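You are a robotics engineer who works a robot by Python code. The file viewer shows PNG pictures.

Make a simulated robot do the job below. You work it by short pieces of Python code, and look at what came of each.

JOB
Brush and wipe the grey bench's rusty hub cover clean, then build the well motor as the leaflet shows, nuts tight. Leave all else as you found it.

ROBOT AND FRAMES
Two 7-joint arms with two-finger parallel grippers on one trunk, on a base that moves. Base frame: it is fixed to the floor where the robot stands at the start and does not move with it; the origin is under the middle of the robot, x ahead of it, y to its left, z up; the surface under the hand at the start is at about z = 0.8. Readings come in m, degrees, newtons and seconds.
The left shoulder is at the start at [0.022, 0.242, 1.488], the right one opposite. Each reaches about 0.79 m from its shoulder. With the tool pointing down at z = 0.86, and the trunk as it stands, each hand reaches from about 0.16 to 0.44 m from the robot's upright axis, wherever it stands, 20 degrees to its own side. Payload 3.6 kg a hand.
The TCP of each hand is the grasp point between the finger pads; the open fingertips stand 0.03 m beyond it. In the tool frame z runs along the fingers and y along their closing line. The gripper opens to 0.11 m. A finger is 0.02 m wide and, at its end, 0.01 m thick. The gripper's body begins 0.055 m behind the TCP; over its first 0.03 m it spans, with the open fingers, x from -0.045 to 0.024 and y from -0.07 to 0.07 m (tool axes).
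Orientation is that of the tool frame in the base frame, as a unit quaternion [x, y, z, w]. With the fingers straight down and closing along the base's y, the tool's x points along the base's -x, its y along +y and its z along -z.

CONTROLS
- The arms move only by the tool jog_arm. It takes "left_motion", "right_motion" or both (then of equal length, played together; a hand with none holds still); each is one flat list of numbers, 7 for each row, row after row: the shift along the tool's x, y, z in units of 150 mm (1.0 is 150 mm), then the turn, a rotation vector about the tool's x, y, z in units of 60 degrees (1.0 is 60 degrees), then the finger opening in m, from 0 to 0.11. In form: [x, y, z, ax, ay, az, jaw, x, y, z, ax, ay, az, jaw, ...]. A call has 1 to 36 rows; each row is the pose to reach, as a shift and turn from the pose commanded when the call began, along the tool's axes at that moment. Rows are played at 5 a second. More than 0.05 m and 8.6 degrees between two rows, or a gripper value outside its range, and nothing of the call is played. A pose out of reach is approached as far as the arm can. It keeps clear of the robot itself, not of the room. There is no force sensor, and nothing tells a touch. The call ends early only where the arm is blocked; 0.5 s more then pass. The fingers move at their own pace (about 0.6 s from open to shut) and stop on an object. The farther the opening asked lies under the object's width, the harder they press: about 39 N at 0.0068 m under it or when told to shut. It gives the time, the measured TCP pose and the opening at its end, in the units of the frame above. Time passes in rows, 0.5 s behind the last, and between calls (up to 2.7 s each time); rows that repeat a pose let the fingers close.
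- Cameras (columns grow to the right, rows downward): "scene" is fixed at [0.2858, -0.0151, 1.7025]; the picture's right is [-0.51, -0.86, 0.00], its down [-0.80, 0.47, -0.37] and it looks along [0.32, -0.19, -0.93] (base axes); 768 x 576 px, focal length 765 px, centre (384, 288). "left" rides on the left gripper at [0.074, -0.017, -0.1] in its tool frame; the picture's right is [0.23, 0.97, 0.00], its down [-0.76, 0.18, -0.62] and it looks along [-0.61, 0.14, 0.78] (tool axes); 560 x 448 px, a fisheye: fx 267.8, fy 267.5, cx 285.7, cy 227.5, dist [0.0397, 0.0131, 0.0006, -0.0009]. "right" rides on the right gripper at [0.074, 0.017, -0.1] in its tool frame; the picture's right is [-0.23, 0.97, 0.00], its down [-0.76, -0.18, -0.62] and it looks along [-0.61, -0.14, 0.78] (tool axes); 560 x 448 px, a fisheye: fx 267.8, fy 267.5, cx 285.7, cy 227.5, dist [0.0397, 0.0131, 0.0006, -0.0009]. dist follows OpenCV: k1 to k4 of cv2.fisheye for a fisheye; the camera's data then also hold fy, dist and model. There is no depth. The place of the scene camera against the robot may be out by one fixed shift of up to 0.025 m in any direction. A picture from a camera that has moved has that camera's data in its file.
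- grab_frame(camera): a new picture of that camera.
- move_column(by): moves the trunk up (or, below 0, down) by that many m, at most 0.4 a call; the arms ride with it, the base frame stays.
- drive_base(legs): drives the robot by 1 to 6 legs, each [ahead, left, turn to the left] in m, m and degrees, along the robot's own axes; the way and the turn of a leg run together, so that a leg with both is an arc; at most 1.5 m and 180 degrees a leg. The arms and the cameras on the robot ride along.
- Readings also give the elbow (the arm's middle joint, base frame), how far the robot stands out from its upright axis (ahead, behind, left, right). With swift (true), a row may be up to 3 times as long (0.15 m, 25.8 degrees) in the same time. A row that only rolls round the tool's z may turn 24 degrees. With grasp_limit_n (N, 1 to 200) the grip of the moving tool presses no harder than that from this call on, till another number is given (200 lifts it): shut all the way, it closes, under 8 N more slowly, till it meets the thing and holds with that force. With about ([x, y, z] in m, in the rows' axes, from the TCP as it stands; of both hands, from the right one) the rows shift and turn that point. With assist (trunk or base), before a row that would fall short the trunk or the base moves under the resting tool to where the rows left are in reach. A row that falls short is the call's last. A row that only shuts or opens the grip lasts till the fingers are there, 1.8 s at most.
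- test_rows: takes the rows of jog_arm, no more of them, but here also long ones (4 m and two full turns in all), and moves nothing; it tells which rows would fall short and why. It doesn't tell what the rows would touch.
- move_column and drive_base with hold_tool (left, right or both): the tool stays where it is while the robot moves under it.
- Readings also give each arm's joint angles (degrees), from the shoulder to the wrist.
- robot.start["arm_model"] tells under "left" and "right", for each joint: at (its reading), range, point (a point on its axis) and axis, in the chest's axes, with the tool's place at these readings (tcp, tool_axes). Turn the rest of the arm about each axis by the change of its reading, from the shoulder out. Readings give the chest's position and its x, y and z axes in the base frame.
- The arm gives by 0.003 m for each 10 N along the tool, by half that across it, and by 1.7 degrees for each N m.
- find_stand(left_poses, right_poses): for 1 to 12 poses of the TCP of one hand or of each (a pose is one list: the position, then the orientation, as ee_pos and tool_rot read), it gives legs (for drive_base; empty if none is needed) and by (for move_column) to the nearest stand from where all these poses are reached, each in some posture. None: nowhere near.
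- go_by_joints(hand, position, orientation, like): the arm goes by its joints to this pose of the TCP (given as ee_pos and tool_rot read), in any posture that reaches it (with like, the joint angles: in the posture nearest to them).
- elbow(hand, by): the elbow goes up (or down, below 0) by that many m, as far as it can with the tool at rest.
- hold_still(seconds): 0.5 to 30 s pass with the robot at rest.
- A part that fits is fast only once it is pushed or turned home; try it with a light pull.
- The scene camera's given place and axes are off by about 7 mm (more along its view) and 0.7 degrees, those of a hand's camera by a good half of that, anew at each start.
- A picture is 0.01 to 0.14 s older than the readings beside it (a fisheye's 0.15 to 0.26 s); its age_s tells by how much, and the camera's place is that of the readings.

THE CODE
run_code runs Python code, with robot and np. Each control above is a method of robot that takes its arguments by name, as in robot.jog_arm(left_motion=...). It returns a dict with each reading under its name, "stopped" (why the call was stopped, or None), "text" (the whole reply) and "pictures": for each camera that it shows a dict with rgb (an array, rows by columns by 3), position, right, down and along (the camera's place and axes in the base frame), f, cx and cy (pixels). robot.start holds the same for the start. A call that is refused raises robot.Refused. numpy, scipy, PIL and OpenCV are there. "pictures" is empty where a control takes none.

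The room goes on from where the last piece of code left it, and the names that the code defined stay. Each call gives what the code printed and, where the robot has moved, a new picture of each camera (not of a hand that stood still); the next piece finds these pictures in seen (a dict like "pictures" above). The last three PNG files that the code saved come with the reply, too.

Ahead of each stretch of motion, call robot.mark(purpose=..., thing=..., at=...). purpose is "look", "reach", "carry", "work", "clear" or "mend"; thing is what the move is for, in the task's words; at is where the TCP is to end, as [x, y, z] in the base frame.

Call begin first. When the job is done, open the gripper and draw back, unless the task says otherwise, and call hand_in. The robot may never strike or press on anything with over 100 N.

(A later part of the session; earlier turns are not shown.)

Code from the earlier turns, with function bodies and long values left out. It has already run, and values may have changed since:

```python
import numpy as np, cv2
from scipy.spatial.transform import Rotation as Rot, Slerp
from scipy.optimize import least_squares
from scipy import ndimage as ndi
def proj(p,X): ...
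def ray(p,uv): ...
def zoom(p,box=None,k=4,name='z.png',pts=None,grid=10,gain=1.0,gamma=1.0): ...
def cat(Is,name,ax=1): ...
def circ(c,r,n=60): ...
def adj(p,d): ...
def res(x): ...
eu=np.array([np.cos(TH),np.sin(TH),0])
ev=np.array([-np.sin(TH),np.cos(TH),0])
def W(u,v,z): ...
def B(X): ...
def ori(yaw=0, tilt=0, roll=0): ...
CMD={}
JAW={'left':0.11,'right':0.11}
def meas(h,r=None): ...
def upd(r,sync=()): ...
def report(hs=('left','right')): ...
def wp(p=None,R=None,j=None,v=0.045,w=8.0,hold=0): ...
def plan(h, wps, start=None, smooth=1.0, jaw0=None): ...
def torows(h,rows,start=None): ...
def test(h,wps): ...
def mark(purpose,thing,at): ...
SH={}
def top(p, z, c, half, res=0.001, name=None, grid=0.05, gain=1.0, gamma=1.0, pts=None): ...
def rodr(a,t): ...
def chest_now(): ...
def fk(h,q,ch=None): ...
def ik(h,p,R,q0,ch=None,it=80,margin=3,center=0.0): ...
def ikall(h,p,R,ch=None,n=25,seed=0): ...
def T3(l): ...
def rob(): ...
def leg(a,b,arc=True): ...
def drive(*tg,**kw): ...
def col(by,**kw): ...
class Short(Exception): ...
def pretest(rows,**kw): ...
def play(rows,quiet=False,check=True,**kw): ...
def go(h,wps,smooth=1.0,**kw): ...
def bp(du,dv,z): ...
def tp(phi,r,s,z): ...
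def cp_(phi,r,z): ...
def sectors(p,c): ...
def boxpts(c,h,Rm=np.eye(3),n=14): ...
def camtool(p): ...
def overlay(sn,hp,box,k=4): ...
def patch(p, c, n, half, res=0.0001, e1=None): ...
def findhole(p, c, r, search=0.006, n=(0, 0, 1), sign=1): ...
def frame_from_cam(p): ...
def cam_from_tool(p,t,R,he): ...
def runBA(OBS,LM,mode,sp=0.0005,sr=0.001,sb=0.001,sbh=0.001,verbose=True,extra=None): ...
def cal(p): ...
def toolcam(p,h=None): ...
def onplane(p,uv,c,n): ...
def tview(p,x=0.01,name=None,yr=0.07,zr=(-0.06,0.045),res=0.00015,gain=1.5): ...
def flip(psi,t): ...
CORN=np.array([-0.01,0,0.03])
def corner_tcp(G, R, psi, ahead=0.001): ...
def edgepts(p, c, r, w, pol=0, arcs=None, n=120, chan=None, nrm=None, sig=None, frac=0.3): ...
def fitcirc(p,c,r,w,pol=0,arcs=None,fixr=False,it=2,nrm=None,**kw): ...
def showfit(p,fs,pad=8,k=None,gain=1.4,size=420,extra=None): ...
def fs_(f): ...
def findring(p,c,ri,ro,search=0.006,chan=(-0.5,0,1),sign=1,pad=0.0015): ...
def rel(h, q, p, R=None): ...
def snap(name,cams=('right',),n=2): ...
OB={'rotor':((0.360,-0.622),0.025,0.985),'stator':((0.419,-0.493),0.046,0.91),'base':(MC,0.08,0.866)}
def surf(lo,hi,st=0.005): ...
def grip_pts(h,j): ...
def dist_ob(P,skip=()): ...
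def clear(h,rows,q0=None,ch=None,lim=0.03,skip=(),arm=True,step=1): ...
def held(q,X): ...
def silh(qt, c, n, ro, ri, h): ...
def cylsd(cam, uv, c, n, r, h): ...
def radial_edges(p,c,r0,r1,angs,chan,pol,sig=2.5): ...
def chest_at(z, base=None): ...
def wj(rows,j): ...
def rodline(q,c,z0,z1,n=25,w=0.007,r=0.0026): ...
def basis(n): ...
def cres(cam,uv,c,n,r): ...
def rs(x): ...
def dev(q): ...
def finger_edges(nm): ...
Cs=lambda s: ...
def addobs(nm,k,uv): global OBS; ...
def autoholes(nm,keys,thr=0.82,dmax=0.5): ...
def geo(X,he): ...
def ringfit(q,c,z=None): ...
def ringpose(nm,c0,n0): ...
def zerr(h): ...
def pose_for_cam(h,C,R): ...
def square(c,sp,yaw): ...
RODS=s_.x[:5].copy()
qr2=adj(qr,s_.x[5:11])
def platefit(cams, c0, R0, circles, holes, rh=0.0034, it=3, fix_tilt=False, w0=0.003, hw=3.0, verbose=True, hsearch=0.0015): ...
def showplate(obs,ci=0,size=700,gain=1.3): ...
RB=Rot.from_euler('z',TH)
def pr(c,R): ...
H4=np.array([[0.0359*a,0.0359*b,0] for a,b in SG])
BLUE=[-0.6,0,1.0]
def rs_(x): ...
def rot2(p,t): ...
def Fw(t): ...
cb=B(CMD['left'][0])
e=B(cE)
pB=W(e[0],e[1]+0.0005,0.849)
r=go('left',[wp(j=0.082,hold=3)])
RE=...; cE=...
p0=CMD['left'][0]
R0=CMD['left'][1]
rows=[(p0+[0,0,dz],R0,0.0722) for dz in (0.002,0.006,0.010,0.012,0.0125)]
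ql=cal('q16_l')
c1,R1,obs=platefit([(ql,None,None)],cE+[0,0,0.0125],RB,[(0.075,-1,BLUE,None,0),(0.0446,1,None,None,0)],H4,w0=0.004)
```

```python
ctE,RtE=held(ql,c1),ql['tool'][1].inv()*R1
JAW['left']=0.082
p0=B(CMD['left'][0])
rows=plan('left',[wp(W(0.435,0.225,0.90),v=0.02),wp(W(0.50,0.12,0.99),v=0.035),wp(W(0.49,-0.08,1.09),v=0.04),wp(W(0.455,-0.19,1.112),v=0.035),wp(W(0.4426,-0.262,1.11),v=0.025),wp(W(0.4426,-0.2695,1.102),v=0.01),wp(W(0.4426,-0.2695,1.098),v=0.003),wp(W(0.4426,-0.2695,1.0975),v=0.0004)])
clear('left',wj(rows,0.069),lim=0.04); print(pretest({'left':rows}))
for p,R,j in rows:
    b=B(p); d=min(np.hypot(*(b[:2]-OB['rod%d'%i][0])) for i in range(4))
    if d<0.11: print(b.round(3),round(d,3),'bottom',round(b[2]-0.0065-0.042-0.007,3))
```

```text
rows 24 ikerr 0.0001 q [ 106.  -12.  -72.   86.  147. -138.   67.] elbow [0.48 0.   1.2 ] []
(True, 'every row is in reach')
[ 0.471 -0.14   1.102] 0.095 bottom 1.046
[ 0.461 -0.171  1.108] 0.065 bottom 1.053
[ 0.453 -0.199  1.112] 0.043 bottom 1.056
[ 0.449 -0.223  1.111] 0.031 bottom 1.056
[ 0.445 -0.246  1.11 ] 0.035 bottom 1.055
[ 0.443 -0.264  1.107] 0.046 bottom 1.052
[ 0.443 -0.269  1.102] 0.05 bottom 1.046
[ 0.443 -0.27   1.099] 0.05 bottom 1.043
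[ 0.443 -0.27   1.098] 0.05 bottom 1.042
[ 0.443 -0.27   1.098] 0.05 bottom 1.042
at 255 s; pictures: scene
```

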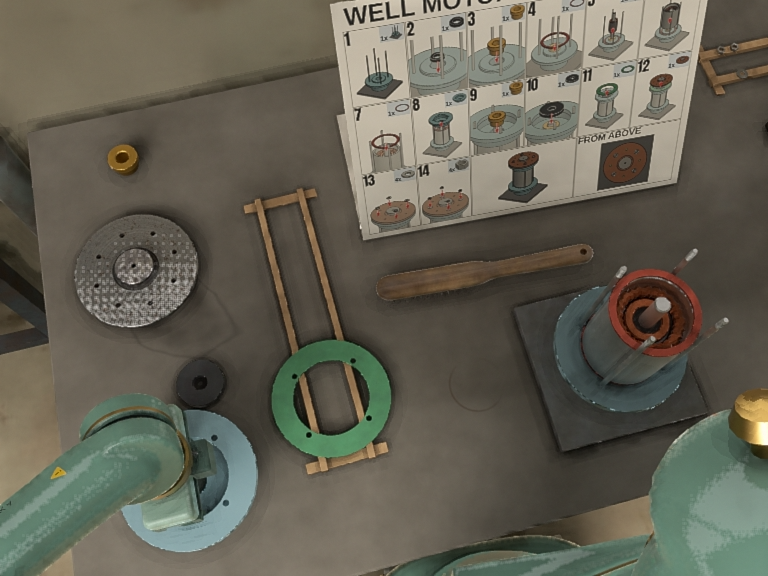

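```python
play({'left':rows})
snap('q17',('left','right','scene'),n=4)
ql=cal('q17_l'); ct,Rt,obs=platefit([(toolcam('q17_l'),None,None)],ctE,RtE,[(0.075,-1,BLUE,None,0),(0.0446,1,None,None,0)],H4); print(ct*1000,ctE*1000,np.degrees((RtE.inv()*Rt).as_rotvec()),dev(ql))
t,R=ql['tool']; pr(t+R.apply(ct),R*Rt)
zoom(SH['q17_r'],(190,10,400,200),4.5,'a.png',gain=1.3)
zoom(SH['q17_s'],(590,180,768,380),4.5,'b.png',gain=1.2)
```

```text
left B [ 0.4448 -0.2698  1.0883] err mm [ 2.2 -0.3 -9.2] deg [0.16 0.02 0.15] jaw 0.0688 J [108.4, -10.2, -76.4, 86.1, 144.0, -128.5, 60.2] elb [0.484 0.008 1.213]
t 259.7 stopped None base [0.0601, -0.1285, -21.8] chest [0.1155, -0.155, 1.1652] [-0.275, 0.488]
  cam 0 circle 0.0750 n 68 med 0.19 mad 0.65
  cam 0 circle 0.0446 n 85 med -0.13 mad 0.37
  cam 0 hole 0 sc 0.98 res [-0.13 -0.44]
  cam 0 hole 1 sc 0.98 res [0.35 0.05]
  cam 0 hole 2 sc 0.98 res [ 0.07 -0.  ]
  cam 0 hole 3 sc 0.76 res [-0.06 -0.05]
[-0.7461  0.1324  6.5878] [-0.4686  0.023   6.4759] [-0.3352 -0.0568  0.2   ] [ 2.6243 -1.6975 -7.3417]
c [ 445.36 -271.93 1083.57] rot deg [-0.41 -0.06  0.24]
at 266 s; pictures: scene, left, a.png, b.png
```

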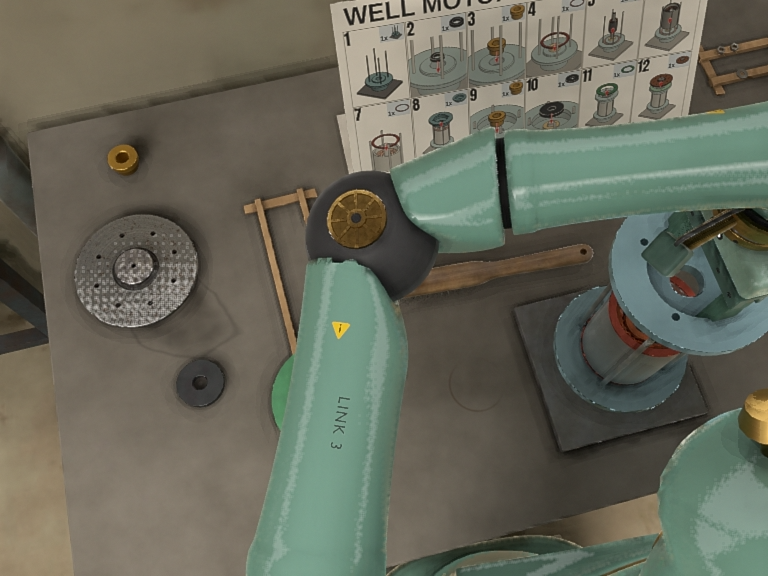

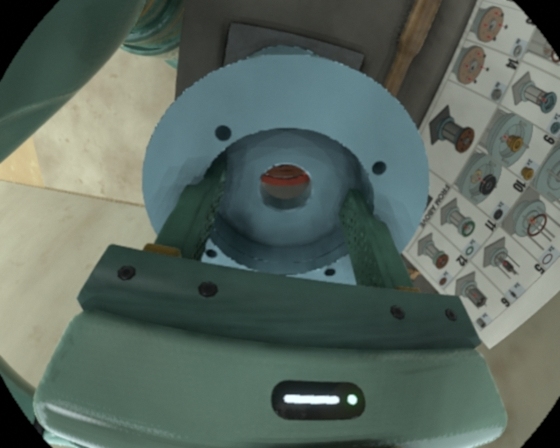

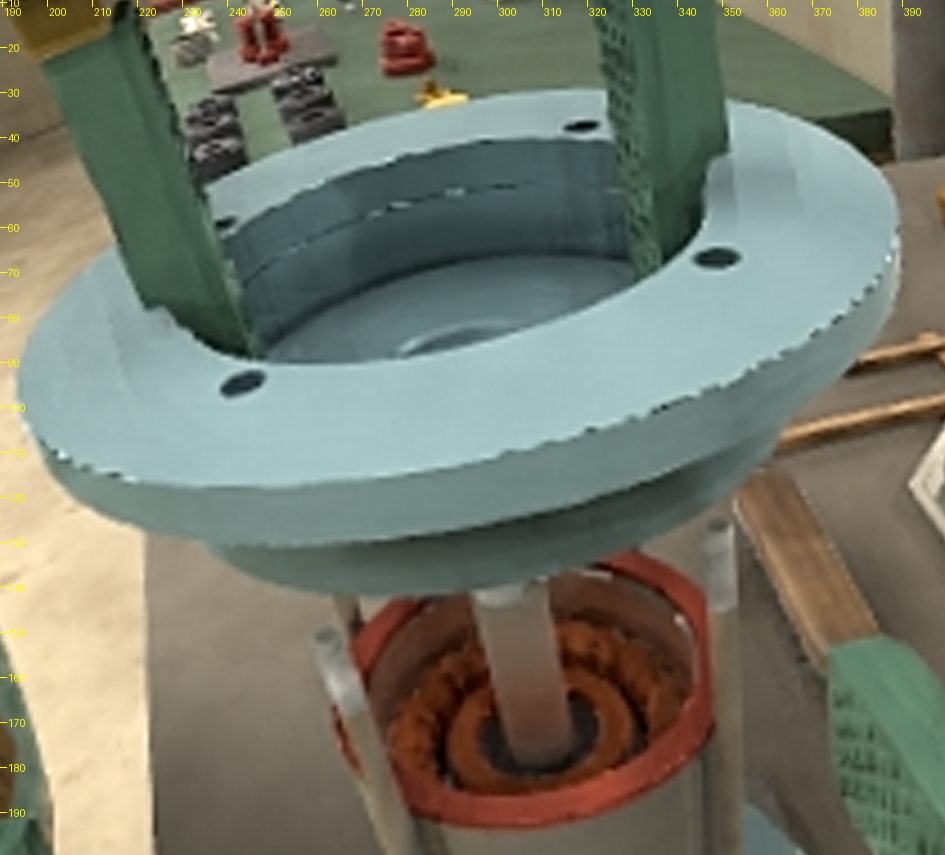

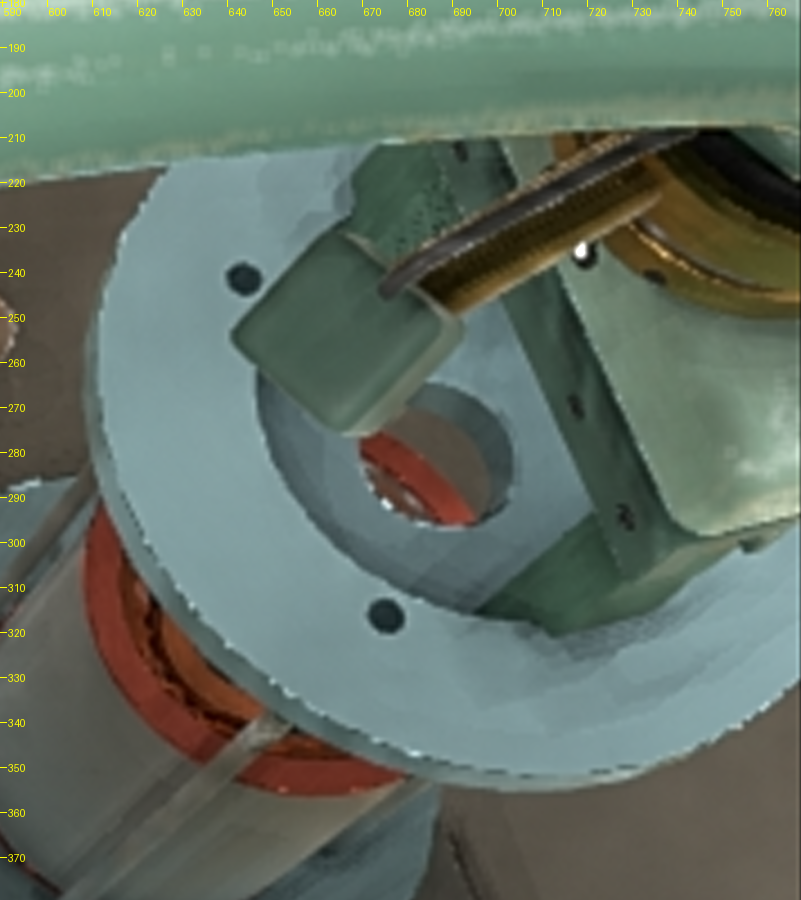

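```python
def hp_(im):
    g=np.log(im.astype(np.float32).mean(2)+8); g=ndi.gaussian_filter(g,0.7); g=g-ndi.gaussian_filter(g,5); return g.astype(np.float32)
def track(a,b,uv,h=7,s=5):
    x,y=int(round(uv[0])),int(round(uv[1]))
    if min(x,y)<h+s+1 or x>a.shape[1]-h-s-2 or y>a.shape[0]-h-s-2: return None,0
    T=a[y-h:y+h+1,x-h:x+h+1]; S=b[y-h-s:y+h+s+1,x-h-s:x+h+s+1]; cc=cv2.matchTemplate(S,T,cv2.TM_CCOEFF_NORMED); i,j=np.unravel_index(cc.argmax(),cc.shape)
    if i in(0,2*s) or j in(0,2*s): return None,0
    M=np.array([[1,0,j],[0,1,i]],np.float32)
    try: sc,M=cv2.findTransformECC(T,S,M,cv2.MOTION_TRANSLATION,(3,30,1e-4),None,1)
    except cv2.error: return None,0
    return np.array([M[0,2]-s,M[1,2]-s]),sc
def depth_pt(cam,uv):
    d=ray(cam,uv); o=cam['position']; db=B(d); ob=B(o); best=9
    if db[2]<0:
        t=(0.81-ob[2])/db[2]; P=ob+t*db; best=t if P[0]>0.283 else (0-ob[2])/db[2]
    # leaflet front
    n=np.array([1,-0.057,-0.095/0.305]); t=((np.array([0.6625,-0.24,0.8])-ob)@n)/(db@n); P=ob+t*db
    if t>0 and 0.8<P[2]<1.1 and -0.45<P[1]<-0.02: best=min(best,t)
    for c,r,z0,z1 in [(RODS[:2],0.075,0.855,0.865),(RODS[:2],0.047,0.865,0.978)]+[(B(p)[:2],0.008,0.865,1.036) for p in square(RODS[:3],RODS[3],RODS[4])]:
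        ts=np.arange(0.08,0.5,0.001); P=ob+ts[:,None]*db; m=(np.hypot(*(P[:,:2]-c).T)<r)&(P[:,2]>z0)&(P[:,2]<z1)
        if m.any(): best=min(best,ts[m][0]+(0.006 if r<0.01 else 0))
    return o+best*d
def make_ref(nm,cam,poly):
    g=hp_(SH[nm]['rgb']); m=np.zeros(g.shape,np.uint8)
    for p in poly: cv2.fillPoly(m,[np.array(p,np.int32)],1)
    pts=cv2.goodFeaturesToTrack(g,260,0.01,7,mask=m,blockSize=7)[:,0]
    return dict(g=g,cam=cam,uv=pts,X=np.array([depth_pt(cam,p) for p in pts]))
def reg(nm,ref,verbose=True,extra=()):
    g=hp_(SH[nm]['rgb']); U=[];X=[];wt=[]
    for uv,P in zip(ref['uv'],ref['X']):
        d,sc=track(ref['g'],g,uv)
        if d is not None and sc>0.88: U.append(uv+d);X.append(P)
    U=np.array(U);X=np.array(X); base=dict(ref['cam'],rgb=SH[nm]['rgb'])
    f=lambda x: np.r_[(proj(adj(base,x),X)-U).ravel()/0.15,x[:3]/0.003,x[3:]/0.01]
    s=least_squares(f,np.zeros(6),loss='cauchy',x_scale=0.001); e=s.fun[:-6].reshape(-1,2)*0.15; near=np.linalg.norm(X-base['position'],axis=1)<0.31
    if verbose: print('reg',nm,'n',len(U),'near',near.sum(),'shift',(B(s.x[:3])*1000).round(2),np.degrees(s.x[3:]).round(2),'mad',np.median(np.abs(e)).round(2),'near res',np.median(e[near],0).round(2) if near.any() else None)
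    c=adj(base,s.x); c['regpts']=U; return c
REF=make_ref('q10_r',qr2,[[(228,95),(365,60),(400,40),(440,20),(500,30),(545,130),(540,230),(495,240),(430,175),(385,140),(365,150),(385,235),(270,265),(232,265)]])
cr=reg('q17_r',REF); cs=cal('q17_s')
for i in (1,3): print(proj(cr,square(RODS[:3],RODS[3],RODS[4])[i]))
c0=t+R.apply(ct); R0=R*Rt
cams=[(cr,[(0.075,-1,None,[(150,215),(-125,-60)],0),(0.075,-1,BLUE,[(-15,10),(60,100)],0),(0.0446,1,None,[(-140,-40),(55,115)],0)],[0,1,3]),(cs,[(0.075,-1,None,[(70,190)],0),(0.0446,1,None,[(100,170)],0)],[0,2])]
cB,RBe,obs=platefit(cams,c0,R0,None,H4); pr(cB,RBe)
cat([showplate(obs,0,900),showplate(obs,1,600)],'a.png')
zoom(cr,None,2,'b.png',pts=[cr['regpts']],grid=0)
```

```text
reg q17_r n 146 near 22 shift [ 0.66 -0.53 -0.25] [ 0.02  0.03 -0.01] mad 0.04 near res [ 0.   -0.11]
[349.2325 126.1803]
[262.0892 150.4193]
  cam 0 circle 0.0750 n 26 med 0.12 mad 0.40
  cam 0 circle 0.0750 n 18 med 0.08 mad 0.12
  cam 0 circle 0.0446 n 47 med -0.02 mad 0.11
  cam 0 hole 0 sc 0.95 res [0.11 0.12]
  cam 0 hole 1 sc 0.98 res [-0.13  0.22]
  cam 0 hole 3 sc 0.98 res [0.11 0.09]
  cam 1 circle 0.0750 n 38 med 0.33 mad 0.47
  cam 1 circle 0.0446 n 22 med -0.22 mad 0.22
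  cam 1 hole 0 sc 0.89 res [0.56 0.51]
  cam 1 hole 2 sc 0.97 res [ 0.36 -0.02]
c [ 444.63 -273.12 1084.3 ] rot deg [-0.12  0.29  0.25]
at 266 s; pictures: a.png, b.png
```

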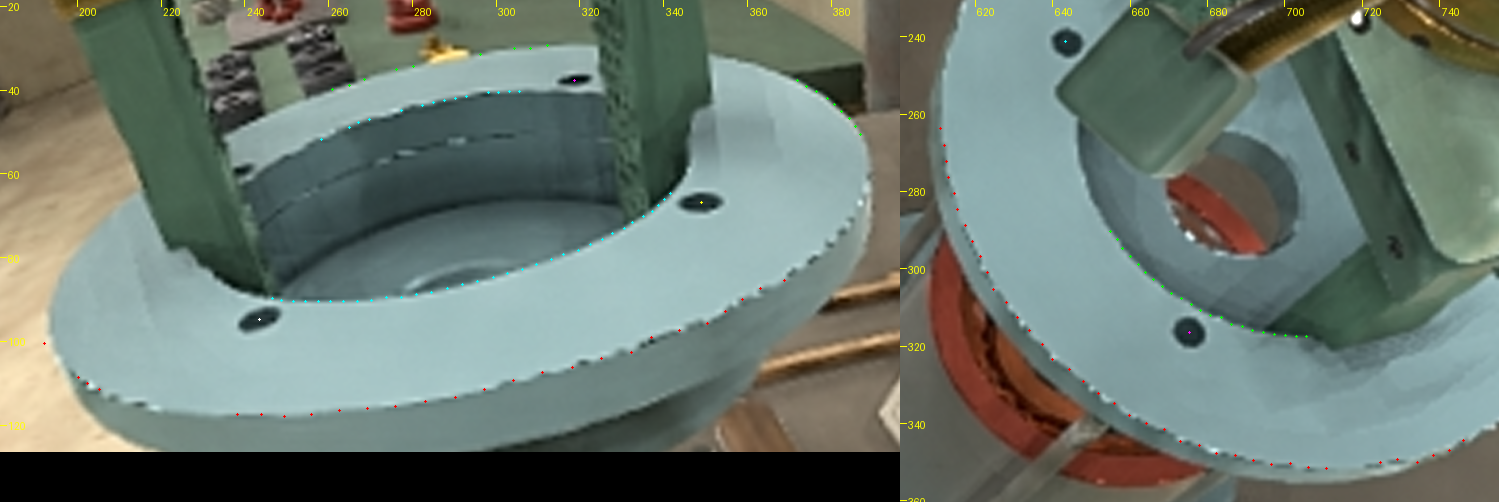

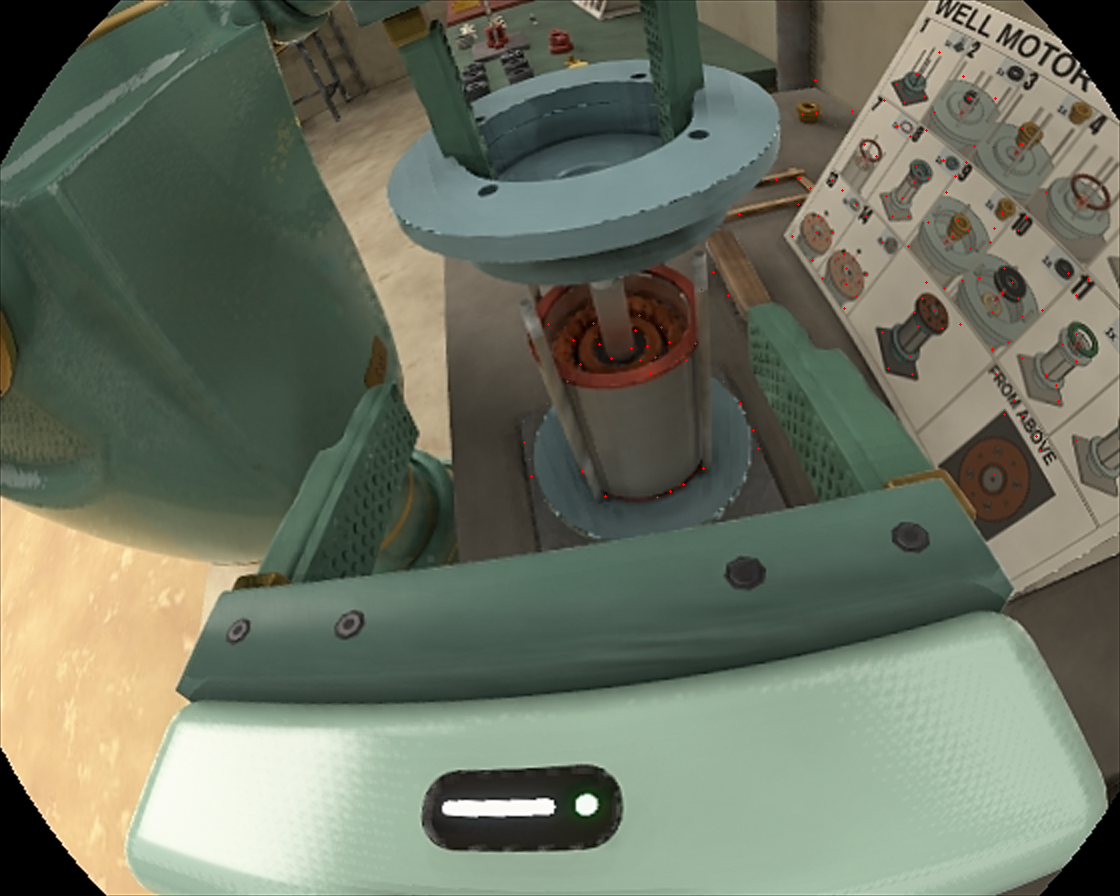

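```python
def move_part(h,c,R,c2,R2,gain_rot=1.0):
    # command that carries a held part from pose (c,R) to (c2,R2)
    dR=Rot.from_rotvec((R2*R.inv()).as_rotvec()*gain_rot); p,Rc=CMD[h]; pm=meas(h)[0]
    return p+(c2+dR.apply(pm-c)-pm),dR*Rc
def creep(h,p,R,steps,j=None):
    p0,R0=CMD[h]; sl=Slerp([0,1],Rot.concatenate([R0,R])); return [(p0+(p-p0)*s,sl(s),JAW[h] if j is None else j) for s in steps]
RT=Rot.from_euler('z',RODS[4])*RB
p,R=move_part('left',cB,RBe,W(RODS[0],RODS[1],1.0712),RT,0.6)
play({'left':creep('left',p,R,(0.35,0.7,0.93,0.99,1.0))})
def bellpose(nm,c0,R0,show=True):
    snap(nm,('right','scene'),n=3); cr=reg(nm+'_r',REF); cs=cal(nm+'_s')
    cams=[(cr,[(0.075,-1,None,[(150,215),(-125,-60)],0),(0.075,-1,BLUE,[(-15,10),(60,100)],0),(0.0446,1,None,[(-140,-40),(55,115)],0)],[0,1,3]),(cs,[(0.075,-1,None,[(70,190)],0),(0.0446,1,None,[(100,170)],0)],[0,2])]
    c,R,obs=platefit(cams,c0,R0,None,H4); pr(c,R); print('hole bottoms',(B(c+R.apply(H4-[0,0,0.035]))-B(square(RODS[:3],RODS[3],RODS[4]))).round(4)*1000)
    return c,R,cr,cs,obs
cB,RBe,cr,cs,obs=bellpose('q18',W(RODS[0],RODS[1],1.0712),RT)
zoom(cr,(220,90,380,190),7,'a.png',pts=[proj(cr,cB+RBe.apply(circ([0,0,-0.035],0.057,120))),proj(cr,square(RODS[:3],RODS[3],RODS[4])),proj(cr,cB+RBe.apply(H4-[0,0,0.035]))],gain=1.5)
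```

```text
left B [ 0.4426 -0.268   1.0765] err mm [ 2.  -1.9 -7.9] deg [0.07 0.35 0.22] jaw 0.0688 J [106.7, -9.4, -77.2, 88.4, 142.1, -127.4, 60.4] elb [0.487 0.011 1.206]
t 269.9 stopped None base [0.0601, -0.1285, -21.8] chest [0.1152, -0.1549, 1.1652] [-0.275, 0.488]
reg q18_r n 141 near 18 shift [ 0.7  -0.51 -0.18] [ 0.02  0.04 -0.01] mad 0.03 near res [-0.   -0.04]
  cam 0 circle 0.0750 n 25 med 0.21 mad 0.27
  cam 0 circle 0.0750 n 22 med 0.08 mad 0.11
  cam 0 circle 0.0446 n 50 med -0.10 mad 0.15
  cam 0 hole 0 sc 0.92 res [0.19 0.1 ]
  cam 0 hole 1 sc 0.97 res [-0.13  0.16]
  cam 0 hole 3 sc 0.98 res [0.09 0.02]
  cam 1 circle 0.0750 n 37 med 0.27 mad 0.42
  cam 1 circle 0.0446 n 23 med -0.24 mad 0.24
  cam 1 hole 0 sc 0.89 res [0.1  0.48]
  cam 1 hole 2 sc 0.97 res [0.15 0.01]
c [ 442.71 -269.02 1070.96] rot deg [-0.11  0.31  0.29]
hole bottoms [[-0.2  0.7  3.6]
 [-0.   0.7  3.7]
 [-0.2  0.5  4. ]
 [ 0.   0.6  4.1]]
at 273 s; pictures: scene, left, a.png
```

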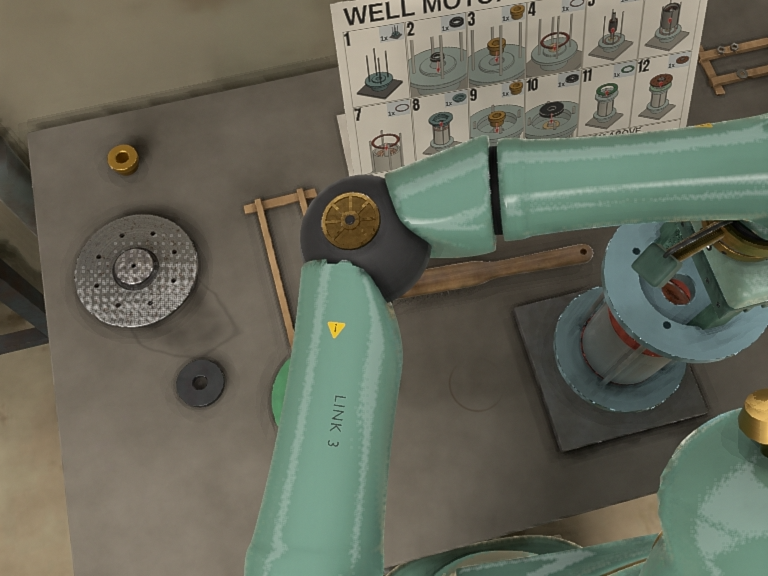

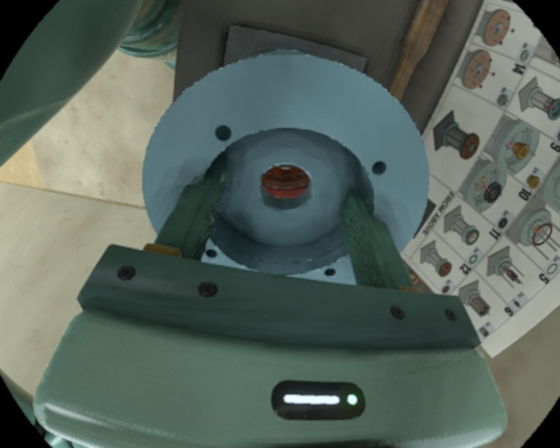

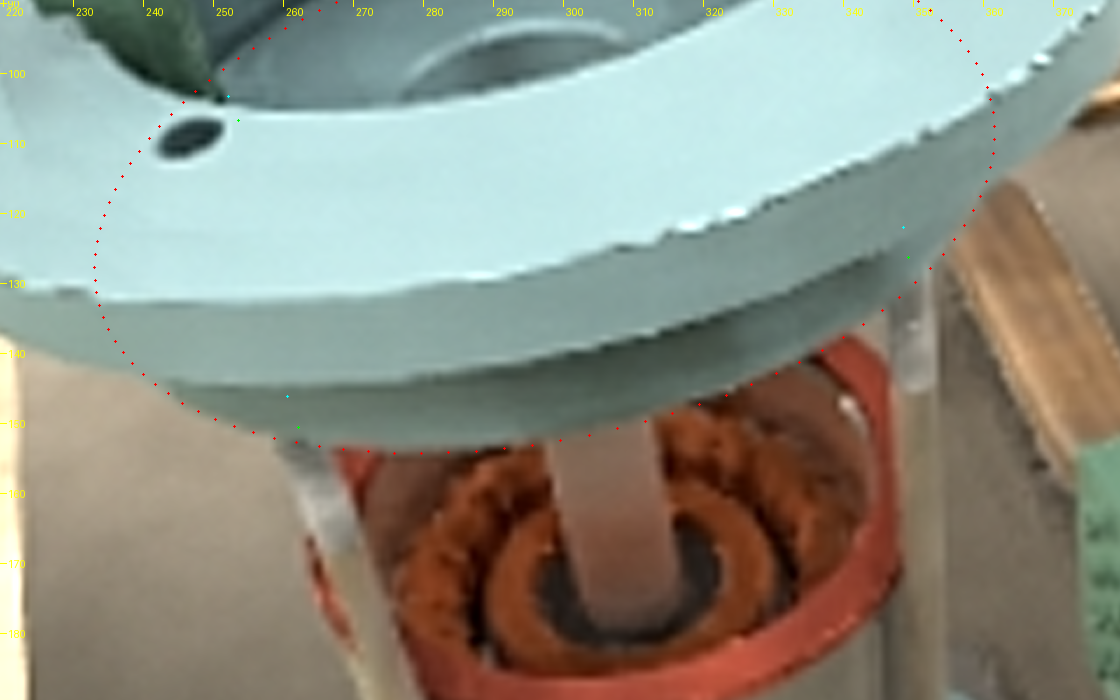

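```python
p,R=CMD['left']; p1=p+W(0.0001,-0.0006,0)
rows=[(p1+[0,0,-dz],R,0.082) for dz in (0.001,0.003,0.005,0.007,0.010,0.012,0.0125)]
play({'left':rows})
cB,RBe,cr,cs,obs=bellpose('q19',cB-[0,0,0.0125],RBe)
zoom(cr,(200,40,400,200),5,'a.png',gain=1.3)
```

```text
left B [ 0.4421 -0.2671  1.0641] err mm [ 1.5 -0.4 -7.8] deg [0.07 0.35 0.22] jaw 0.0688 J [105.1, -9.4, -77.9, 89.0, 140.0, -126.5, 60.2] elb [0.489 0.013 1.198]
t 277.2 stopped None base [0.0601, -0.1285, -21.8] chest [0.1152, -0.1549, 1.1652] [-0.275, 0.488]
reg q19_r n 133 near 11 shift [ 0.73 -0.55 -0.23] [ 0.02  0.04 -0.01] mad 0.04 near res [ 0.01 -0.16]
  cam 0 circle 0.0750 n 24 med -0.09 mad 0.44
  cam 0 circle 0.0750 n 23 med 0.06 mad 0.12
  cam 0 circle 0.0446 n 48 med -0.03 mad 0.10
  cam 0 hole 0 sc 0.94 res [0.22 0.08]
  cam 0 hole 1 sc 0.98 res [-0.2   0.16]
  cam 0 hole 3 sc 0.98 res [ 0.11 -0.02]
  cam 1 circle 0.0750 n 35 med 0.09 mad 0.43
  cam 1 circle 0.0446 n 22 med -0.08 mad 0.09
  cam 1 hole 0 sc 0.92 res [0.11 0.52]
  cam 1 hole 2 sc 0.97 res [0.06 0.11]
c [ 442.45 -269.82 1058.69] rot deg [-0.09  0.23  0.23]
hole bottoms [[-0.4 -0.1 -8.6]
 [-0.3 -0.1 -8.5]
 [-0.3 -0.2 -8.3]
 [-0.2 -0.2 -8.2]]
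at 281 s; pictures: scene, left, a.png
```

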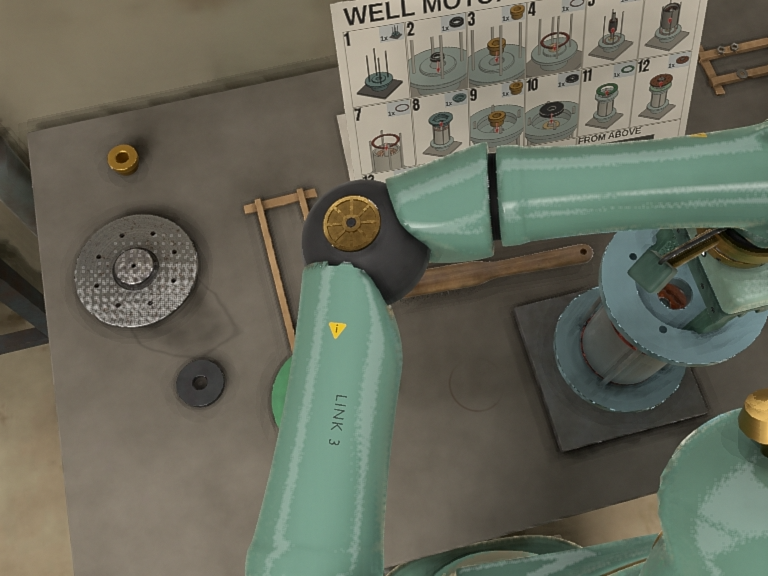

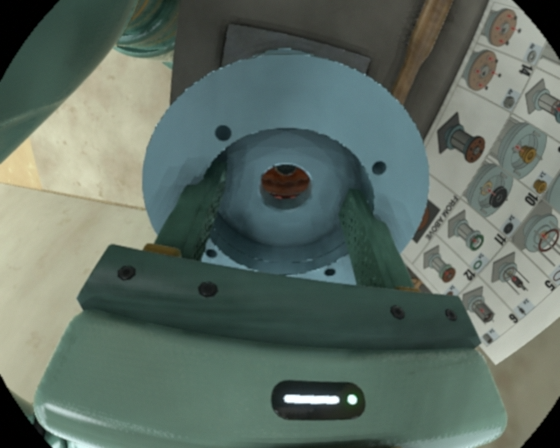

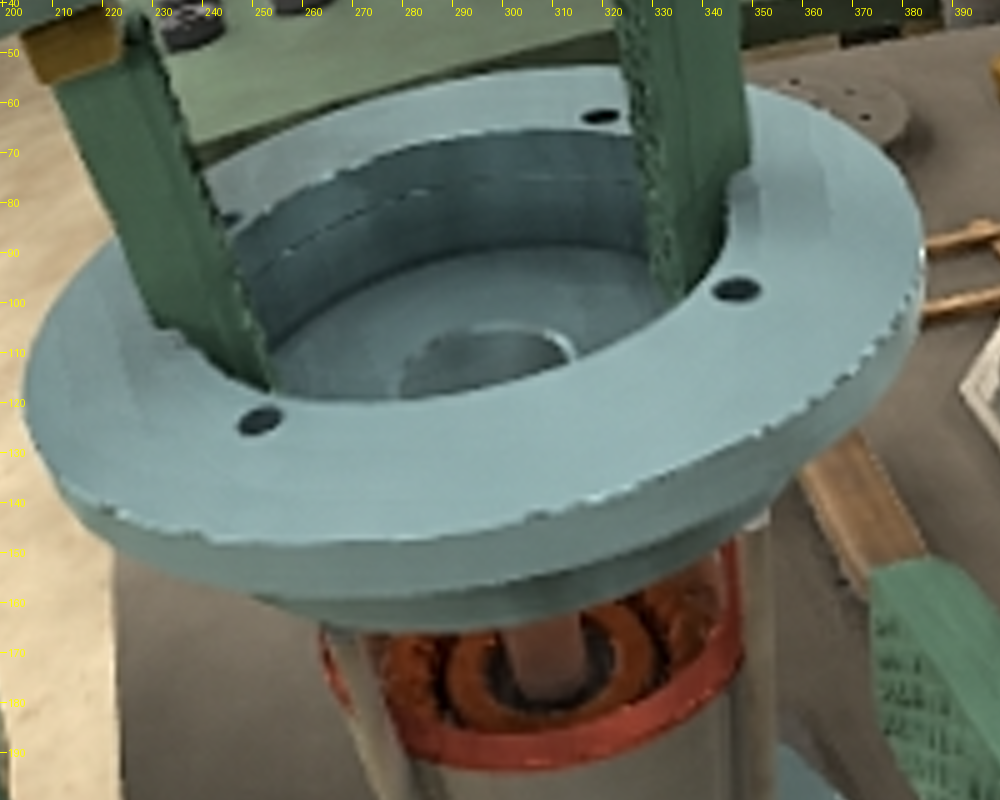

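```python
p,R=CMD['left']; p1=p+W(0.0004,0,0)
rows=[(p1+[0,0,-dz],R,0.082) for dz in (0.005,0.013,0.021,0.029,0.034,0.037,0.040,0.0425,0.0445,0.045)]
play({'left':rows})
cB,RBe,cr,cs,obs=bellpose('q20',cB-[0,0,0.045+zerr('left')*0],RBe)
zoom(cr,(200,70,400,240),5,'a.png',gain=1.3)
```

```text
left B [ 0.4421 -0.269   1.0182] err mm [ 1.  -2.3 -8.7] deg [0.07 0.35 0.22] jaw 0.0688 J [98.8, -9.2, -79.9, 91.1, 133.0, -125.0, 59.8] elb [0.49  0.011 1.156]
t 285.4 stopped None base [0.0601, -0.1285, -21.8] chest [0.1161, -0.1558, 1.162] [-0.275, 0.488]
reg q20_r n 128 near 2 shift [ 0.51 -0.62 -0.49] [ 0.02 -0.01 -0.01] mad 0.03 near res [0.35 0.91]
  cam 0 circle 0.0750 n 21 med -0.04 mad 0.29
  cam 0 circle 0.0750 n 15 med -0.05 mad 0.16
  cam 0 circle 0.0446 n 50 med -0.04 mad 0.17
  cam 1 circle 0.0750 n 34 med 0.16 mad 0.33
  cam 1 circle 0.0446 n 18 med -0.25 mad 0.33
c [ 442.22 -270.48 1013.48] rot deg [0.01 0.48 0.32]
hole bottoms [[ -0.8  -0.7 -53.9]
 [ -0.6  -0.6 -53.9]
 [ -0.8  -0.9 -53.3]
 [ -0.5  -0.9 -53.3]]
at 289 s; pictures: scene, left, a.png
```

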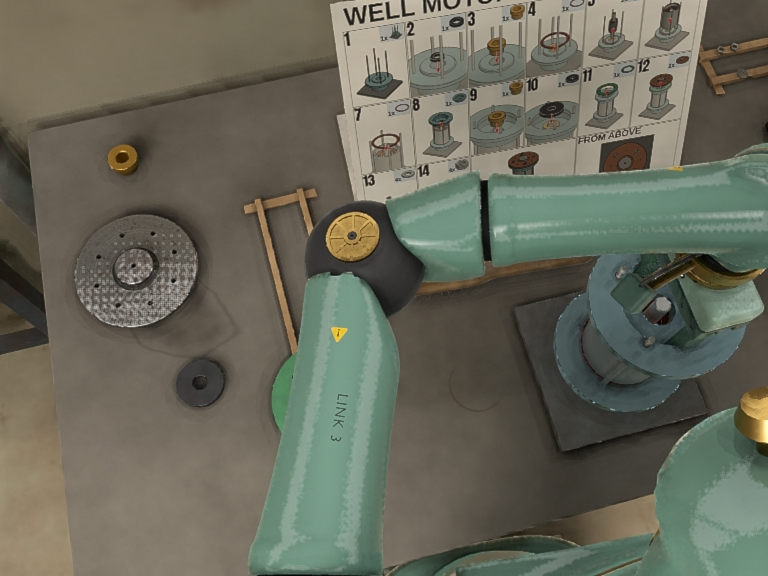

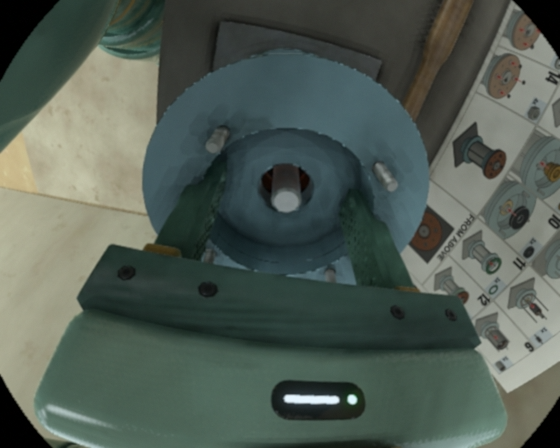

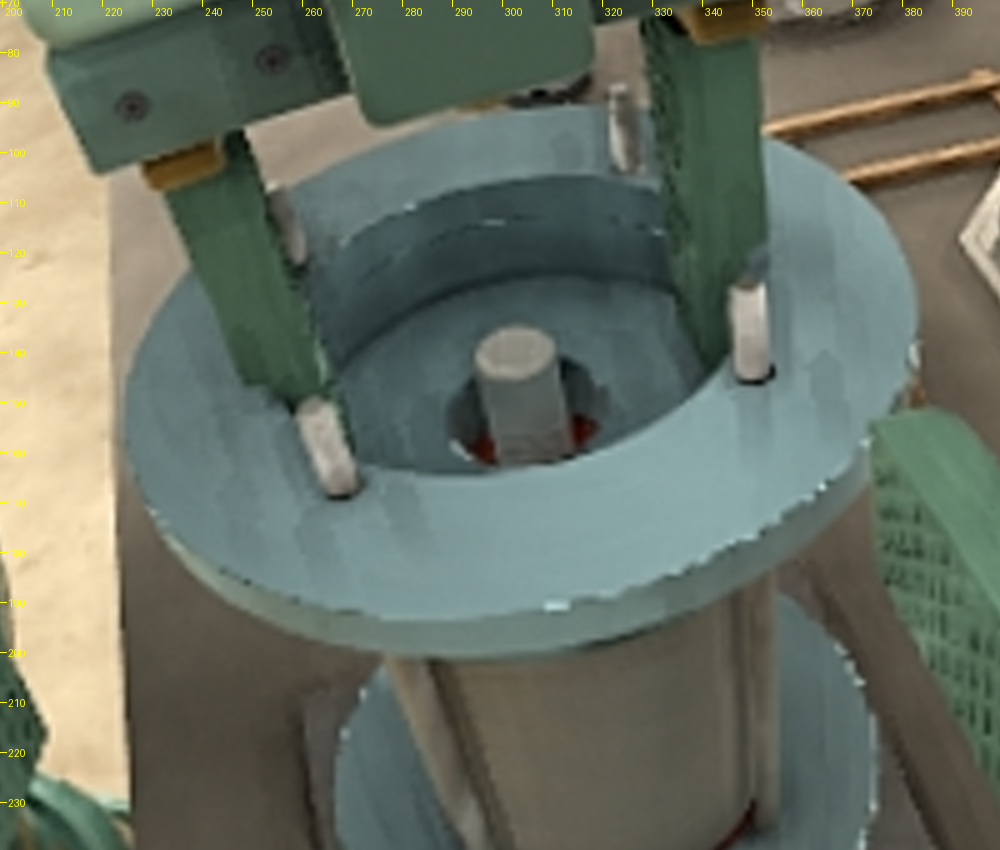

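```python
mark('work','end bell',W(0.4426,-0.2697,1.017))
p,R=CMD['left']; p1=p+W(0.0003,0.0005,0)
rows=[(p1+[0,0,-dz],R,0.082) for dz in (0.002,0.005,0.008,0.011,0.013,0.0135)]
play({'left':rows})
cB,RBe,cr,cs,obs=bellpose('q21',cB-[0,0,0.001],RBe)
zoom(cr,(200,70,400,240),5,'a.png',gain=1.3)
```

```text
left B [ 0.4427 -0.2665  1.0182] err mm [ 1.3 -0.3  4.8] deg [0.11 0.03 0.12] jaw 0.0688 J [98.7, -9.2, -80.1, 90.8, 132.7, -124.8, 59.4] elb [0.489 0.012 1.156]
t 291.3 stopped None base [0.0601, -0.1285, -21.8] chest [0.1145, -0.1543, 1.162] [-0.275, 0.488]
reg q21_r n 127 near 1 shift [-0.22  0.13  0.29] [0.   0.04 0.01] mad 0.03 near res [-0.34 -0.97]
  cam 0 circle 0.0750 n 24 med 0.09 mad 0.42
  cam 0 circle 0.0750 n 18 med 0.00 mad 0.10
  cam 0 circle 0.0446 n 47 med -0.08 mad 0.10
  cam 0 hole 0 sc 0.77 res [-0.02  0.19]
  cam 1 circle 0.0750 n 39 med 0.04 mad 0.35
  cam 1 circle 0.0446 n 18 med -0.16 mad 0.16
c [ 442.88 -269.5  1012.6 ] rot deg [0.14 0.16 0.62]
hole bottoms [[ -0.1   0.6 -54.5]
 [  0.5   0.6 -54.7]
 [ -0.1  -0.  -54.3]
 [  0.5   0.  -54.5]]
at 295 s; pictures: scene, a.png
```

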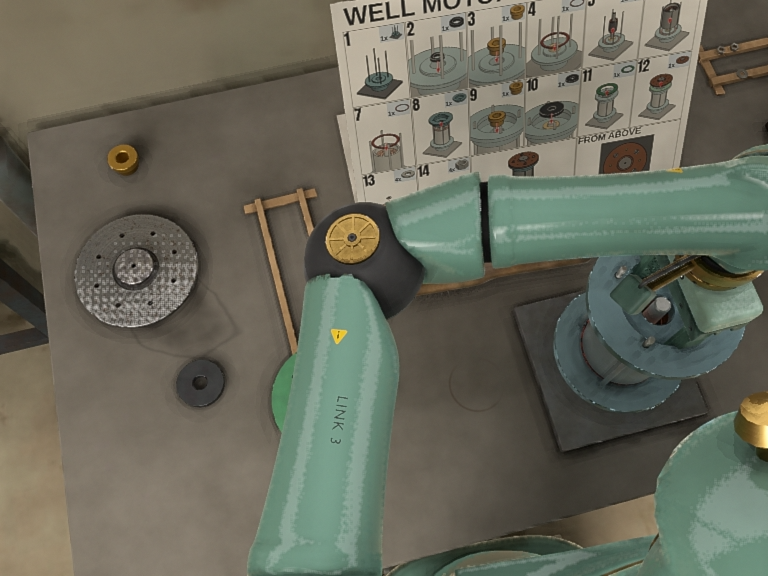

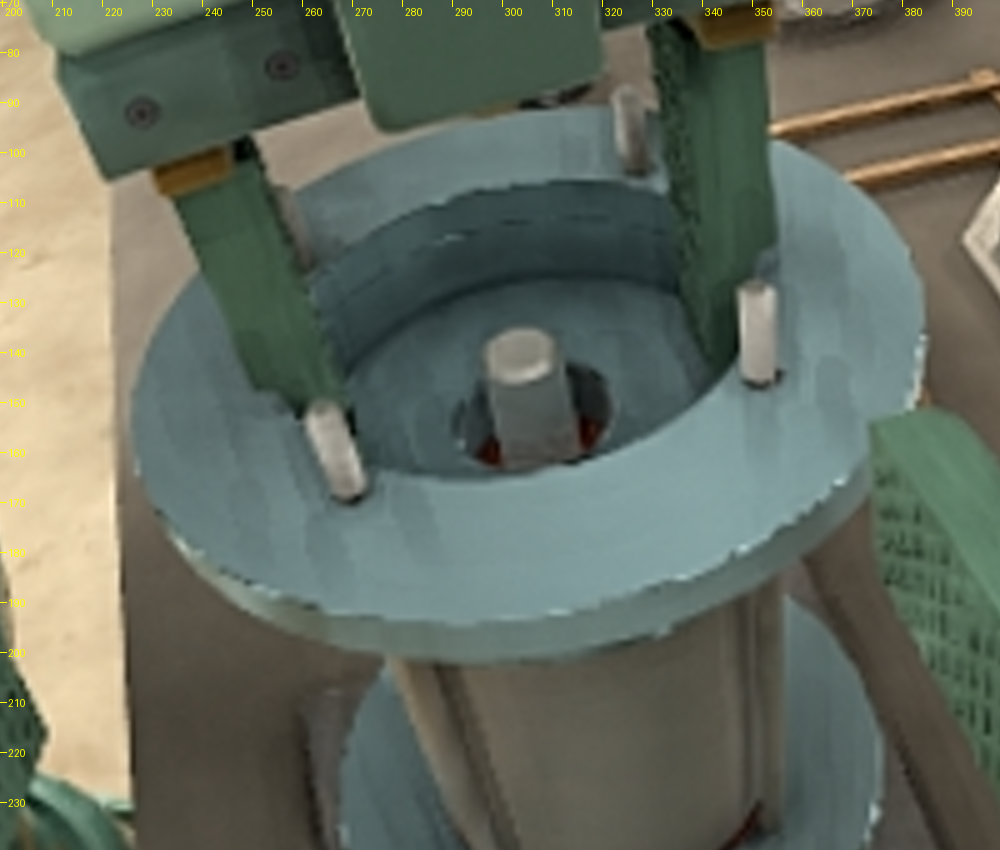

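```python
print(CORN, B(corner_tcp(W(0,0,0),ori(0,30),0)))
qs=cal('q10_s'); YEL=[0.7,0.5,-1.0]
for z in (0.8225,):
    f=fitcirc(qs,W(0.856,0.254,z),0.019,0.003,-1,arcs=[(-80,80)]); f2=fitcirc(qs,W(0.856,0.254,z),0.0086,0.002,1); print(fs_(f),fs_(f2))
bB=B(f2['c'])
q0=np.array([74,30,-64,68,102,-113,76.])
for yaw in (0,10):
  for tl in (15,20,25,30,35):
    R=ori(yaw,tl); p=corner_tcp(W(bB[0],bB[1],0.8183),R,yaw); qq,e=ik('left',p,R,q0); print(yaw,tl,B(p).round(3),qq.round(),round(e,4))
for k in ('p35_r','p36_r','p37_r','p38_r','p39_r','p40_r','p41_r'):
    if k in SH: t_,R_=cal(k)['tool']; print(k,B(t_).round(4),np.degrees(np.arccos(-R_.apply([0,0,1])[2])).round(1),SH[k]['jaw'],dev(cal(k)).round(1) if 'cmd' in SH[k] else '')
showfit(qs,[f,f2],size=500).save('a.png')
```

```text
[-0.01  0.    0.03] [-0.0227  0.      0.021 ]
c [855.97 255.35 822.5 ] r 19.25 n 53/53 rms 0.25 c [855.4  255.33 822.5 ] r 8.34 n 120/120 rms 0.29
0 15 [0.839 0.255 0.845] [ 80.  25. -44.  20.  72. -82.  19.] 0.02
0 20 [0.837 0.255 0.843] [ 80.  25. -48.  18.  75. -73.  14.] 0.0184
0 25 [0.835 0.255 0.841] [ 75.  31. -52.  33.  77. -70.  21.] 0.0002
0 30 [0.833 0.255 0.839] [ 70.  36. -52.  44.  74. -65.  25.] 0.0
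0 35 [0.831 0.255 0.837] [ 66.  39. -52.  51.  70. -59.  28.] 0.0001
10 15 [0.839 0.252 0.845] [ 80.  24. -46.  20.  70. -82.  30.] 0.0186
10 20 [0.837 0.252 0.843] [ 82.  22. -52.  14.  74. -72.  25.] 0.0024
10 25 [0.835 0.252 0.841] [ 75.  31. -54.  35.  73. -71.  36.] 0.0
10 30 [0.833 0.251 0.839] [ 71.  35. -55.  45.  68. -67.  42.] 0.0
10 35 [0.831 0.251 0.837] [ 67.  38. -55.  52.  63. -62.  46.] 0.0
p35_r [ 0.5741 -0.4481  0.8349] 64.0 0.0355 [-0.1  0.4 -2.8]
p36_r [ 0.4577 -0.2847  1.0803] 63.7 0.0355 [-1.2  0.8 -2.5]
p37_r [ 0.4596 -0.2858  0.9111] 64.1 0.0355 [-0.   0.9 -2. ]
p38_r [ 0.4588 -0.2873  0.896 ] 64.1 0.0355 [-0.3 -1.  -1.6]
p39_r [ 0.4597 -0.2864  0.8897] 65.1 0.0355 [ 0.6 -0.   3.6]
p40_r [ 0.4595 -0.2866  0.8896] 64.3 0.0434 [ 0.4 -0.3 -2. ]
p41_r [ 0.4601 -0.2868  0.8988] 64.9 0.0203 [-0.5  1.   2.2]
at 295 s; pictures: a.png
```

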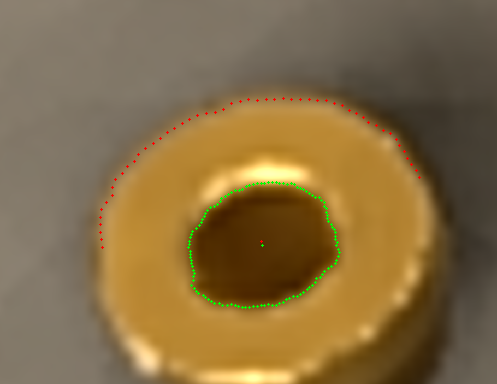

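```python
def hd(y): return np.cos(np.radians(y))*eu+np.sin(np.radians(y))*ev
RBs=ori(10,28); G=W(bB[0],bB[1],0.8152); gB=G-0.003*hd(10)-RBs.apply([0.01,0,0.03]); print(B(gB))
OB['stator']=(RODS[:2],0.075,0.987); OB['shaft']=(RODS[:2],0.008,1.002)
p0,R0=CMD['left']; p1=p0+[0,0,0.0055]
rows1=[(p0+[0,0,0.003],R0,0.082),(p1,R0,0.082),(p1+[0,0,0.0002],R0,0.056),(p1+[0,0,0.001],R0,0.056)]
hov=gB+[0,0,0.016]-0.004*hd(10)
rows2=plan('left',[wp(np.r_[p0[:2],1.08],v=0.03),wp(W(0.48,-0.13,1.085),ori(-70,3)),wp(W(0.62,0.10,1.0),ori(-25,16),0.054),wp(hov+[0,0,0.03]-0.03*hd(10),ori(8,27),0.052),wp(hov+[0,0,0.004],RBs,v=0.018),wp(hov,v=0.005,hold=2)],start=(p1+[0,0,0.001],R0),jaw0=0.056)
clear('left',rows2,lim=0.04); print(pretest({'left':rows1+rows2}))
for yaw in (-45,-30,-60):
    R=ori(yaw,28); print(yaw,ik('left',W(0.4426,-0.2697,0.987)-0.003*hd(yaw)-R.apply([0.01,0,0.03]),R,[100,-8,-85,90,130,-115,100]))
```

```text
[0.8473 0.2539 0.8464]
rows 23 ikerr 0.0001 q [ 78.  34. -63.  39.  77. -68.  39.] elbow [0.47 0.25 1.07] [(17.3, 'fing', 'stator', 0), (19.0, 'fing', 'shaft', 0), (19.1, 'fing', 'rod2', 0), (19.2, 'fing', 'rod0', 0), (26.8, 'fing', 'rod1', 0), (26.8, 'fing', 'rod3', 0), (31.2, 'fing', 'table', 21)]
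(True, 'every row is in reach')
-45 (array([  99.0271,   -0.8489,  -84.3013,  115.7634,   99.0894, -108.1037,  110.9547]), np.float64(0.00016700657327445688))
-30 (array([ 107.1668,   -5.163 ,  -89.687 ,  113.091 ,  103.2798, -108.099 ,  129.5246]), np.float64(6.39408953011376e-07))
-60 (array([  90.9154,    2.129 ,  -78.107 ,  116.4758,   97.9261, -108.0677,   90.644 ]), np.float64(0.00013795652665990794))
at 297 s; pictures: scene
```

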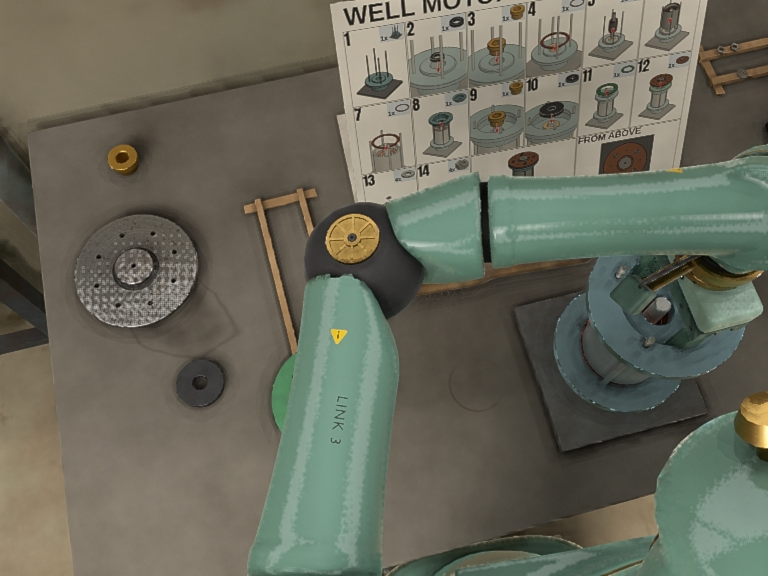

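```python
rows1=[(p0+[0,0,0.003],R0,0.082),(p1,R0,0.082),(p1+[0,0,0.0002],R0,0.054),(p1+[0,0,0.001],R0,0.054)]
mark('clear','end bell',np.r_[p0[:2],1.08])
play({'left':rows1},quiet=True)
mark('reach','second bushing',gB)
play({'left':wj(rows2,0.054)})
snap('q22',('left','right','scene'))
ql=cal('q22_l'); print(dev(ql))
zoom(ql,(220,120,360,260),6,'a.png',gain=1.3,pts=[proj(ql,circ(W(bB[0],bB[1],0.8225),0.019)),proj(ql,circ(W(bB[0],bB[1],0.8225),0.0085))])
cat([zoom(SH['q22_r'],(210,75,400,240),4.5,None,gain=1.3),zoom(SH['q22_s'],(575,220,760,390),4.4,None,gain=1.2)],'b.png')
```

```text
left B [0.8424 0.2547 0.8625] err mm [-0.9  1.5  0.1] deg [ 0.12  0.1  -0.23] jaw 0.0536 J [77.3, 33.7, -61.4, 38.5, 76.0, -68.4, 38.5] elb [0.466 0.247 1.066]
t 304.9 stopped None base [0.0601, -0.1285, -21.8] chest [0.1147, -0.1542, 1.1629] [-0.275, 0.488]
[1.4369 0.455  0.3466]
at 305 s; pictures: scene, left, a.png, b.png
```

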